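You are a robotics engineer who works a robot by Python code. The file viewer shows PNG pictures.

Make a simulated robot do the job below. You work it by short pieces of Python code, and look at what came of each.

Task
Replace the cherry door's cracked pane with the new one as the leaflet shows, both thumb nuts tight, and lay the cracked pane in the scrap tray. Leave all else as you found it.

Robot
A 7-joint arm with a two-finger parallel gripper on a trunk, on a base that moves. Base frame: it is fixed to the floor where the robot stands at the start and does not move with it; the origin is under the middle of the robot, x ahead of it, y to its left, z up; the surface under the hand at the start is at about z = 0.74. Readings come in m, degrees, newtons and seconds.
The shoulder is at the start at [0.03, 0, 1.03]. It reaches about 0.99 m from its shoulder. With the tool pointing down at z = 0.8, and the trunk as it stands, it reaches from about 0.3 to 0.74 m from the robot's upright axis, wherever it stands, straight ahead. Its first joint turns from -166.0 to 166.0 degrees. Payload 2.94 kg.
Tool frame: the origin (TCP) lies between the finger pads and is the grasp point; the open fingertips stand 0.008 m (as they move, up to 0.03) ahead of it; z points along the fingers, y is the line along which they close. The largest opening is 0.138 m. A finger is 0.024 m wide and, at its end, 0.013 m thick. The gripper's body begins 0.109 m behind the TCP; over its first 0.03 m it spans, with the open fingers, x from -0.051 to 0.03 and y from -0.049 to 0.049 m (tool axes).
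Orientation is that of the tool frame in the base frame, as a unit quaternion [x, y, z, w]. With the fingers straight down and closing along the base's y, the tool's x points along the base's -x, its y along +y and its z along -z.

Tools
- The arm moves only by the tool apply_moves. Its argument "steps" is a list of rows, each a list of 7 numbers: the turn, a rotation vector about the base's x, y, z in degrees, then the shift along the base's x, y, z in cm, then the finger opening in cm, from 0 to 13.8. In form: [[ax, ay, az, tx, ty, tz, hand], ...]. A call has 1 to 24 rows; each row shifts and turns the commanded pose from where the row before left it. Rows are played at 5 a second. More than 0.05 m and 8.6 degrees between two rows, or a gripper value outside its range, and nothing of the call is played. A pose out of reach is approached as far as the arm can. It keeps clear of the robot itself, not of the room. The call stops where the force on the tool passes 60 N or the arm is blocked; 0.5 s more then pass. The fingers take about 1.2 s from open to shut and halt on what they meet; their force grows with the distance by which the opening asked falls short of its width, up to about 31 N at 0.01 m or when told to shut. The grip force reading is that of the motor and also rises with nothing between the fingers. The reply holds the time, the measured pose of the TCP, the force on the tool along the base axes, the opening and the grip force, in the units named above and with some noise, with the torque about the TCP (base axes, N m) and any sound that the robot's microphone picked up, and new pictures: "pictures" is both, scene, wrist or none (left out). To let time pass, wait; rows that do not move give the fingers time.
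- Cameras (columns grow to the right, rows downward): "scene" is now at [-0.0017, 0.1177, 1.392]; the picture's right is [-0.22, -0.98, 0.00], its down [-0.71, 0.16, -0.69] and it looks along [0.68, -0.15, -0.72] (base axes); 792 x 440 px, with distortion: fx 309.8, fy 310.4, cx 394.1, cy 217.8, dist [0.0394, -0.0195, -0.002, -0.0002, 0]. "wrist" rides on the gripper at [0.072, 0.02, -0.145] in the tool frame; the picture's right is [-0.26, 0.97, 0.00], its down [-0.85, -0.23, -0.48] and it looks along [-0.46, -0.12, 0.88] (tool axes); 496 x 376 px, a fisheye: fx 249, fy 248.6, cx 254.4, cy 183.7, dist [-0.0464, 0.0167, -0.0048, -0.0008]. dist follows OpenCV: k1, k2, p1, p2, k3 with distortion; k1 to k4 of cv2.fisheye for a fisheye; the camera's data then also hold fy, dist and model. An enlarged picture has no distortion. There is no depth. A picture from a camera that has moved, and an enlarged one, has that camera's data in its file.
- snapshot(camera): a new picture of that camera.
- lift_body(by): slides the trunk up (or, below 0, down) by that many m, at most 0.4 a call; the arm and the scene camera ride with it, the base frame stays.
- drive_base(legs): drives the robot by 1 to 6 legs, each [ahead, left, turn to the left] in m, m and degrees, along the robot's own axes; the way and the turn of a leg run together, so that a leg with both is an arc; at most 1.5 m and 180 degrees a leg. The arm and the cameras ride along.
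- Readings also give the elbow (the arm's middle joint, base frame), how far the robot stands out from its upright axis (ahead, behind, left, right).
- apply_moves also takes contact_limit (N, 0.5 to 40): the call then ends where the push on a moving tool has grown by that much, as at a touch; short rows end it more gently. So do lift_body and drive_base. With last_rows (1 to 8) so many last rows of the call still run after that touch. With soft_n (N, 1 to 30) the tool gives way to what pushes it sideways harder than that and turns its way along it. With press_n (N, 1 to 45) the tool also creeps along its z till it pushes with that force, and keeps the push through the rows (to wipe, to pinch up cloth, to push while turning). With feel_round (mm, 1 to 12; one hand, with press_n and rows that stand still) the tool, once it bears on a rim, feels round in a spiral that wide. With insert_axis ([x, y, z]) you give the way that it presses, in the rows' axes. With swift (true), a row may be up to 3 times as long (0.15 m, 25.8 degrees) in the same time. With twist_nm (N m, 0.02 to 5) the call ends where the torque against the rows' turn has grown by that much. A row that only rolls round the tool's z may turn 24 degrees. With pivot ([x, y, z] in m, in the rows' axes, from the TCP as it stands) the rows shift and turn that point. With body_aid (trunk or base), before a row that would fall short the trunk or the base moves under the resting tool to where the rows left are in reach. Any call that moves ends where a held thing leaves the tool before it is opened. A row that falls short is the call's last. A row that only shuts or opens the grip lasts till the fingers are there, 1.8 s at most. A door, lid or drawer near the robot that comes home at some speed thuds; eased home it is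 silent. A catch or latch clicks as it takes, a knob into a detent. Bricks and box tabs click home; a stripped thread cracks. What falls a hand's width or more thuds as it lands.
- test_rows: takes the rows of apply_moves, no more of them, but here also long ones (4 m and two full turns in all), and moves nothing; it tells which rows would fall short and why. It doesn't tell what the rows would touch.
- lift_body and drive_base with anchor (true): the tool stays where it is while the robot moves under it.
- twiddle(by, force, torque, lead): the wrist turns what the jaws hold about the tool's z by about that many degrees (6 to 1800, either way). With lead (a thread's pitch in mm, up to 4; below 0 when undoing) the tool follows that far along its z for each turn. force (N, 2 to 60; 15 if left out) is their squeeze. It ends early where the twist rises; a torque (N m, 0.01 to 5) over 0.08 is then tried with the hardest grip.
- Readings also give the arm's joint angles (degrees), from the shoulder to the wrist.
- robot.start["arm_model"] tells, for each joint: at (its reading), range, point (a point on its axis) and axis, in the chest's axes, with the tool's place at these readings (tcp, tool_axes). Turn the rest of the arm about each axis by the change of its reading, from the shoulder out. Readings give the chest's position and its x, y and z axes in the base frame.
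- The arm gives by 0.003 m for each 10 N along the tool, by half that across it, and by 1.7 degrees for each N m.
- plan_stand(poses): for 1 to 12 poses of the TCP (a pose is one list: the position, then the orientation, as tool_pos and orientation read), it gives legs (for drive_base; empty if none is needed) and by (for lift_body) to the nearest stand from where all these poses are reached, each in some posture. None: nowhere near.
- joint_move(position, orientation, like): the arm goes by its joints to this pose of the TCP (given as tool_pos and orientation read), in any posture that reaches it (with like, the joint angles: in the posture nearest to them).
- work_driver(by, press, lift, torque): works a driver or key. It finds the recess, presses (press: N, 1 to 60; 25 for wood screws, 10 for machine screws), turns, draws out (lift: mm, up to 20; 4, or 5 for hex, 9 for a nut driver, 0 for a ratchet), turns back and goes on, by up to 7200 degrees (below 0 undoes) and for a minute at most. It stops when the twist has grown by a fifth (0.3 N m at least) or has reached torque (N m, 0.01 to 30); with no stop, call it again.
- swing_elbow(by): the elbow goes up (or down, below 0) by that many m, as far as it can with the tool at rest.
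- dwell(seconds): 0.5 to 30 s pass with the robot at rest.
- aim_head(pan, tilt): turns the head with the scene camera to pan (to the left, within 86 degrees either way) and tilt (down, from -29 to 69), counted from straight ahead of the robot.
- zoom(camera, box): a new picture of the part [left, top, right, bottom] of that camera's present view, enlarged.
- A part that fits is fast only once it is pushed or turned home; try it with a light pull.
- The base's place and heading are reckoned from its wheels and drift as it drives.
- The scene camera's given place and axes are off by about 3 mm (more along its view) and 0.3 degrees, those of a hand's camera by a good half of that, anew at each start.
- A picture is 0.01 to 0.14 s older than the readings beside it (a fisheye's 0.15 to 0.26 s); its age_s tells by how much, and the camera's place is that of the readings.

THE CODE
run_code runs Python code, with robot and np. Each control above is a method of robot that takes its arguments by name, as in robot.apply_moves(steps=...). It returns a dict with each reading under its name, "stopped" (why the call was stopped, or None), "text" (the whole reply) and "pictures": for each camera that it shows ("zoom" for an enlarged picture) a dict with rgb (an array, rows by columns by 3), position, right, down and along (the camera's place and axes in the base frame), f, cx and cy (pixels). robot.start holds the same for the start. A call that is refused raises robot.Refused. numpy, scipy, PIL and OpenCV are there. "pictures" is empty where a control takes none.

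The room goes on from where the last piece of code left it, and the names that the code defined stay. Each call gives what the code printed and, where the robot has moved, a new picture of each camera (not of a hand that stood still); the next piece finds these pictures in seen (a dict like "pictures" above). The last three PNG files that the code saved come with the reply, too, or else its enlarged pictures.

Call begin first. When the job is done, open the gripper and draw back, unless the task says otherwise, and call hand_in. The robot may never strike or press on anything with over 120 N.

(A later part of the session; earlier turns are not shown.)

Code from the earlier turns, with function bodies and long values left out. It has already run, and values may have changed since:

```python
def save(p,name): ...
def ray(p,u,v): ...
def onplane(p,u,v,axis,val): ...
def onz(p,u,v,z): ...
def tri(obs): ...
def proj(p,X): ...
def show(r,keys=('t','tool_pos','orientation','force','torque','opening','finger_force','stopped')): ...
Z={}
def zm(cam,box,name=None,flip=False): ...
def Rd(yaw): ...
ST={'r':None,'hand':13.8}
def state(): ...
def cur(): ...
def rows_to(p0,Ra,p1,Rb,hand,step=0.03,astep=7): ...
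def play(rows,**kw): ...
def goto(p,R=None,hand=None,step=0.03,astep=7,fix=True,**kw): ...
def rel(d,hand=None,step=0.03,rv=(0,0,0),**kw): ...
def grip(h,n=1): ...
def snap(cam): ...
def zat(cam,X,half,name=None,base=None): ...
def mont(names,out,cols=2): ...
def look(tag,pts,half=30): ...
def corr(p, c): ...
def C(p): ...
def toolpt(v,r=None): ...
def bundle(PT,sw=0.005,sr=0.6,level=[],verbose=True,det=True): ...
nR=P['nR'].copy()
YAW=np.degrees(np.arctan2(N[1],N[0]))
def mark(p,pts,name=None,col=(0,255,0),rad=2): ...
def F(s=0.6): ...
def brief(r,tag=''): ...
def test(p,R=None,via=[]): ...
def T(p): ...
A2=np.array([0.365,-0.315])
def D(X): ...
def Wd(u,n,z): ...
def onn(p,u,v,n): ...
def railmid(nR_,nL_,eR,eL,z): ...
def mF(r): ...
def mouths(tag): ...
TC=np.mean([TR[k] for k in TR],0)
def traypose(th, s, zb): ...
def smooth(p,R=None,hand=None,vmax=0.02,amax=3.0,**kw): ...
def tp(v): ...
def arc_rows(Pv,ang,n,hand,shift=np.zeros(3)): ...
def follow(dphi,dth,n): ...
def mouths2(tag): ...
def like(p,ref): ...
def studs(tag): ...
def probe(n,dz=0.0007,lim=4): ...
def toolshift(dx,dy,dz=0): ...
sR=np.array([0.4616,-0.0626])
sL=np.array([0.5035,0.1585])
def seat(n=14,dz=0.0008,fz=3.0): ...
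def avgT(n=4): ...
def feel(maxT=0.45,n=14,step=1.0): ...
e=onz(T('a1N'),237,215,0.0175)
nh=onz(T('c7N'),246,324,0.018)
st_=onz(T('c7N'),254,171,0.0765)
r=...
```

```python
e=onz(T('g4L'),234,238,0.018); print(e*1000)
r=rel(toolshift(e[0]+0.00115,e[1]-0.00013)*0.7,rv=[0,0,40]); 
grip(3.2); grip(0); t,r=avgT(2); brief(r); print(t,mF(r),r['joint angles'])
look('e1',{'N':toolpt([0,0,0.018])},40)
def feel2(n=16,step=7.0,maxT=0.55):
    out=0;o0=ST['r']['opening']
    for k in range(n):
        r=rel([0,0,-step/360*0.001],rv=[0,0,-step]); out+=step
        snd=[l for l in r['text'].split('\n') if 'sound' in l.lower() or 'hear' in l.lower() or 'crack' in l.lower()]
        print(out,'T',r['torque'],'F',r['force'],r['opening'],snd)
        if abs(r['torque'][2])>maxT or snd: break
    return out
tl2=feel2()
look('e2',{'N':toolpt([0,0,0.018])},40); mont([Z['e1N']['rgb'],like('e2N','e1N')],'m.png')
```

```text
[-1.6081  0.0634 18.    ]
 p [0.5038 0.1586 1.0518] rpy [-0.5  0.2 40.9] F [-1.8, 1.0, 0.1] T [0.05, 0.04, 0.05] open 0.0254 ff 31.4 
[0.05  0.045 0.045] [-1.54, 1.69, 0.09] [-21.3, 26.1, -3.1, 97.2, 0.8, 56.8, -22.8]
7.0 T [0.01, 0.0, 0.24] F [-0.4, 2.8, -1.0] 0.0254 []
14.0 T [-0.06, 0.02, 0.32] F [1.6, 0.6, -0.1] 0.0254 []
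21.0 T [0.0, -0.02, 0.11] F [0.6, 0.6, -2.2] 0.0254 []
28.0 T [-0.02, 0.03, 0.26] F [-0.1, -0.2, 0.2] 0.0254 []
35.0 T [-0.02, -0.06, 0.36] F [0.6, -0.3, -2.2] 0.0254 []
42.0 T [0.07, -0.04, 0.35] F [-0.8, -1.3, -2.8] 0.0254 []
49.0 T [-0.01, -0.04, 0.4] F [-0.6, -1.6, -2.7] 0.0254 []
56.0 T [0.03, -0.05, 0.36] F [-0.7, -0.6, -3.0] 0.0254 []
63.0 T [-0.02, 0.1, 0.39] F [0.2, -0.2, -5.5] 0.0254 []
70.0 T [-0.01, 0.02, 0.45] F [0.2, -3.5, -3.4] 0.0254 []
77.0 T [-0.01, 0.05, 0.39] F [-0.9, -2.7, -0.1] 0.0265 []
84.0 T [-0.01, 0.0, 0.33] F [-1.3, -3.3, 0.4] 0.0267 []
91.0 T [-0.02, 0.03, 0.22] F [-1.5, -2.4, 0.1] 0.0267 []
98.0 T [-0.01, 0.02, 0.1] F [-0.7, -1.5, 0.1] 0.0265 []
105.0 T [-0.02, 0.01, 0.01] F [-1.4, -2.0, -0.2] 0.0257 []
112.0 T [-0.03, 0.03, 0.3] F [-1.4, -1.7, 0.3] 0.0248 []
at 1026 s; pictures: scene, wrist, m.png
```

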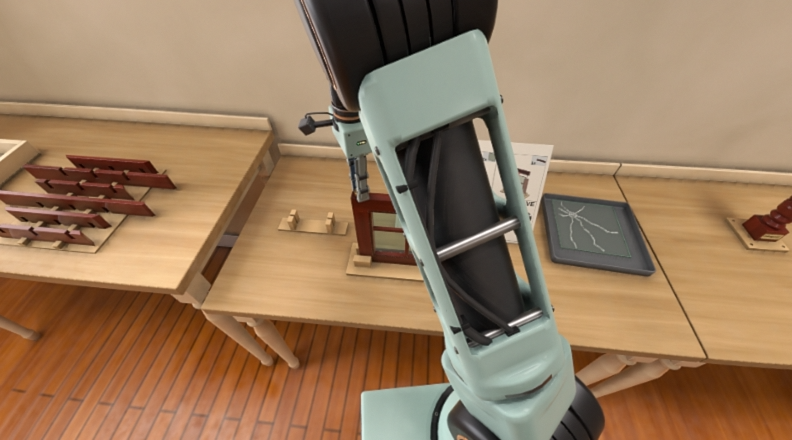

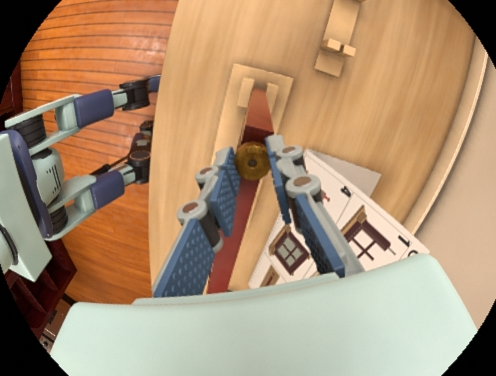

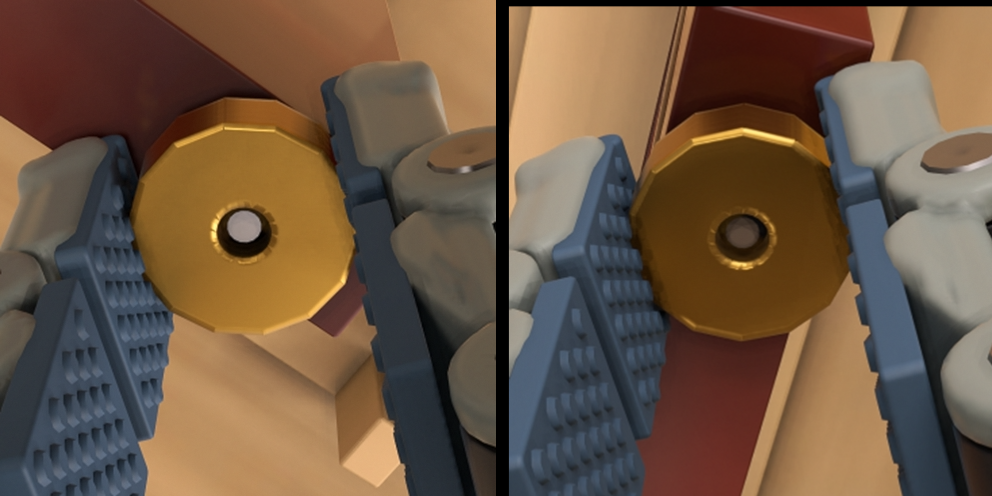

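```python
feel2(n=3,step=6.0)
grip(4.4); r=rel([0,0,0.03],step=0.006); r=rel([0,0,0.03])
r=goto([*sR,1.11],Rd(YAW)); brief(r)
look('z0',{'R':nR},30)
r=goto([0.38,-0.15,1.20],Rd(YAW),hand=13.8); brief(r); print(r['joint angles'],r['elbow'])
zat('scene',Wd(0.11,0,1.005),14,'t0');zat('scene',Wd(-0.11,0,1.005),14,'t1'); mont(['t0','t1'],'m2.png')
p=zm('scene',[340,175,480,290],'final'); mont(['s1door','final'],'m3.png'); mont([Z['c0R']['rgb'],like('z0R','c0R')],'m.png')
```

```text
6.0 T [0.0, 0.0, 0.46] F [-0.8, -0.4, 0.1] 0.025 []
12.0 T [0.01, -0.04, 0.57] F [-1.3, -0.9, -0.5] 0.025 []
 p [ 0.4624 -0.0637  1.1105] rpy [ -0.5   0.2 -11. ] F [-0.9, -0.3, 0.1] T [0.02, 0.01, -0.01] open 0.0442 ff 0.1 
 p [ 0.3795 -0.1484  1.2   ] rpy [ -0.2  -0.2 -10.7] F [0.3, 0.9, -0.5] T [0.04, 0.0, -0.01] open 0.1378 ff 0.0 
[-7.1, 0.1, -30.2, 106.4, -0.1, 73.3, -12.3] [0.0602, -0.0139, 1.5386]
at 1036 s; pictures: scene, wrist, final.png, m3.png, m.png
```

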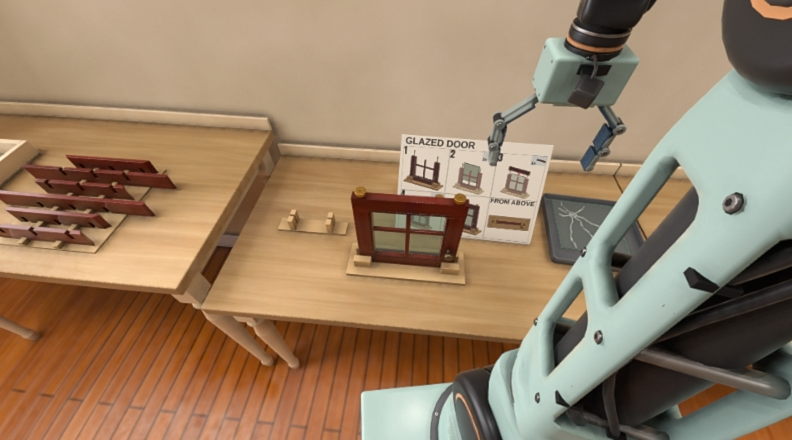

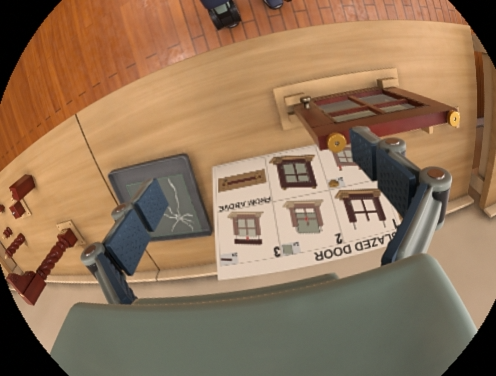

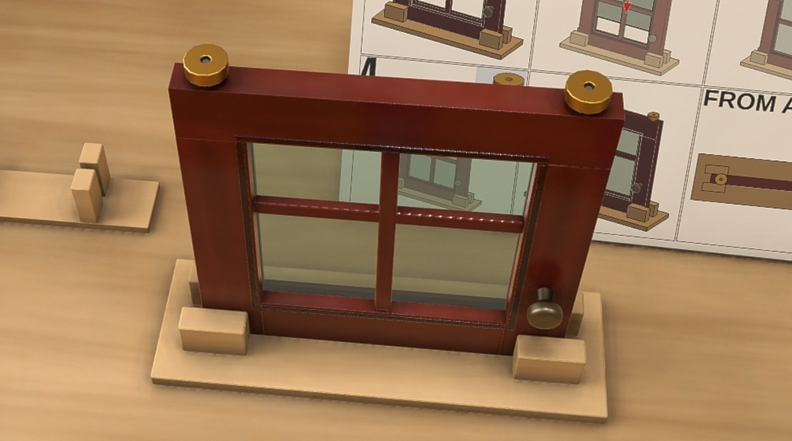

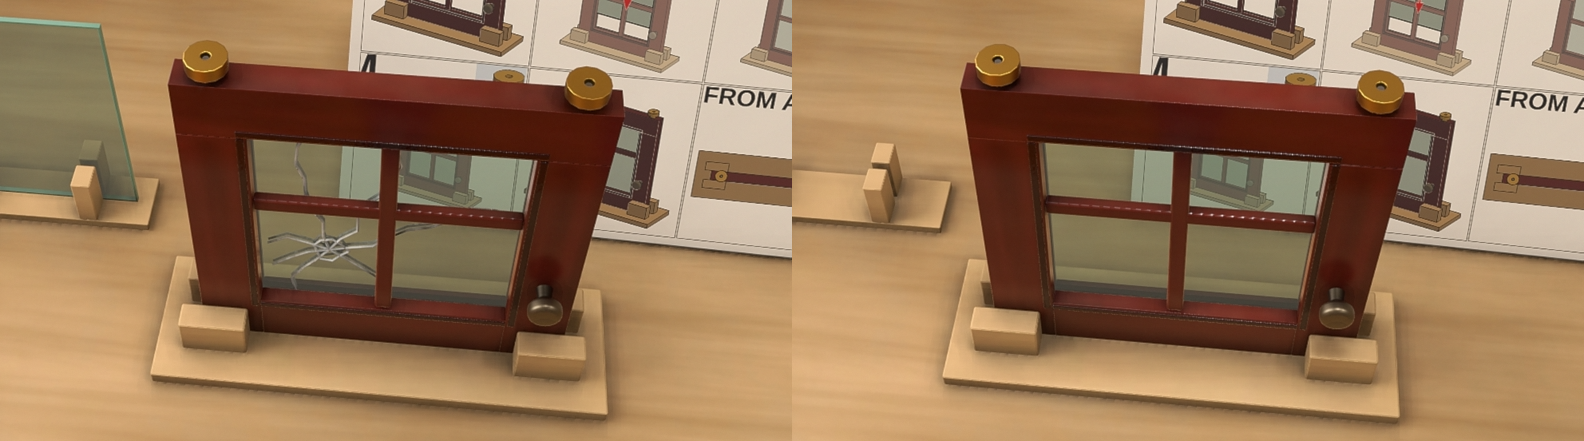

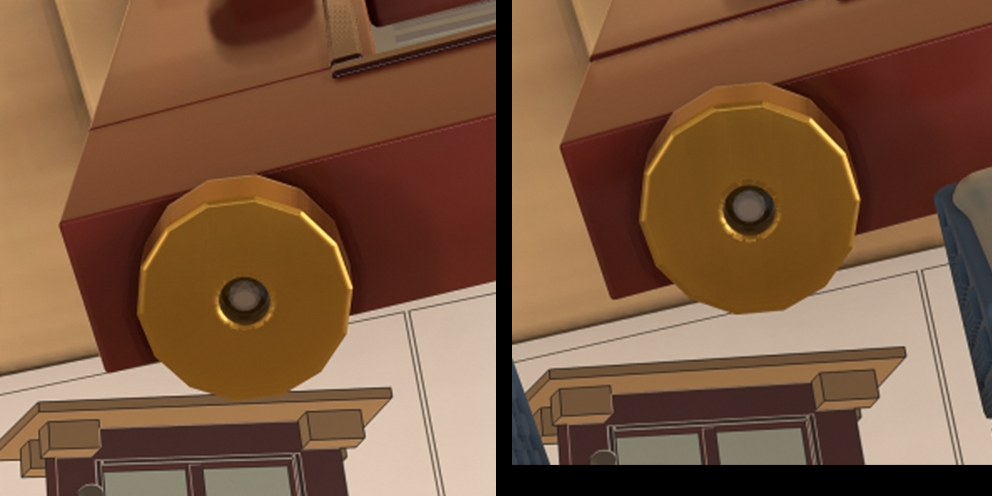

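```python
r=goto([*sR,1.10],Rd(-2),hand=4.4)
r=goto([*sR,1.0535],Rd(-2),step=0.005,contact_limit=4); brief(r)
grip(3.2); grip(0); r=F(0.6); brief(r)
feel2(n=12,step=4.0,maxT=0.40)
grip(4.4); r=rel([0,0,0.03],step=0.006); r=rel([0,0,0.04])
r=goto([0.36,-0.15,1.22],Rd(YAW),hand=13.8); brief(r)
robot.dwell(seconds=2)
zm('scene',[340,175,480,290],'final'); look('z1',{}); zat('wrist',TC,60,'t0')
```

```text
p [ 0.4609 -0.0626  1.0534] rpy [-0.1 -0.2 -2.2] F [-0.3, -0.3, 0.1] T [0.04, -0.01, 0.0] open 0.0438 ff 0.0 
 p [ 0.4627 -0.063   1.0531] rpy [-0.1 -0.2 -2.2] F [-0.4, 2.0, -0.6] T [0.05, -0.03, -0.01] open 0.0266 ff 30.7 
4.0 T [0.02, 0.01, 0.1] F [-0.6, 1.1, 0.2] 0.0264 []
8.0 T [0.03, 0.04, -0.01] F [-1.5, 0.6, -0.7] 0.026 []
12.0 T [0.01, 0.01, 0.0] F [0.0, -0.2, 0.4] 0.0257 []
16.0 T [-0.01, 0.03, 0.33] F [0.0, 0.0, 0.3] 0.0247 []
20.0 T [0.01, 0.01, 0.53] F [-1.1, 0.7, 0.7] 0.0253 []
 p [ 0.3601 -0.1507  1.2214] rpy [ -0.2  -0.  -10.6] F [-0.7, -0.5, 0.3] T [0.01, 0.02, 0.02] open 0.1377 ff 0.1
at 1054 s; pictures: scene, wrist, final.png, t0.png
```

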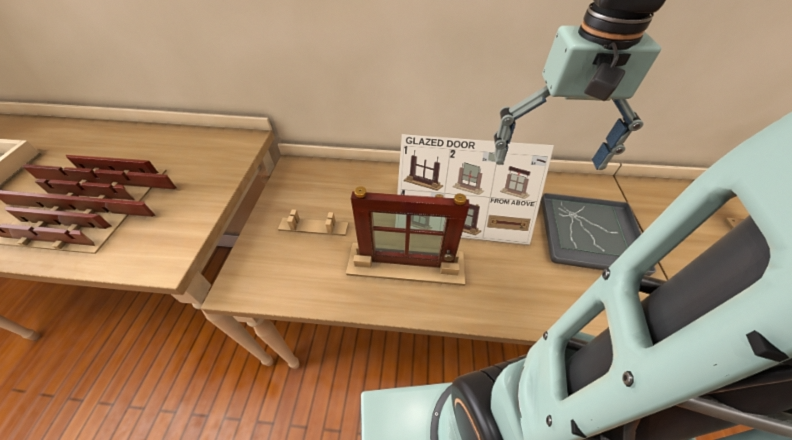

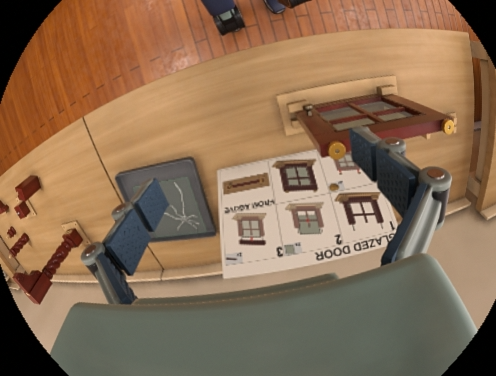

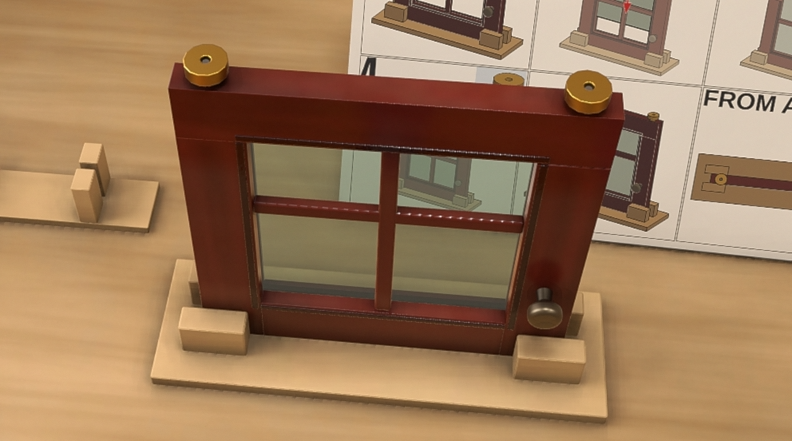

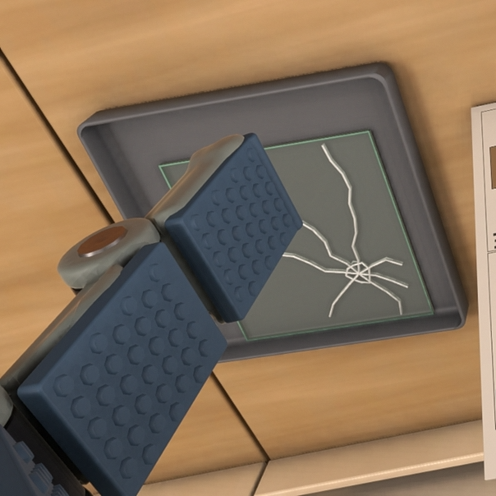

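Request:
hand_in()

```text
Handed in.
```

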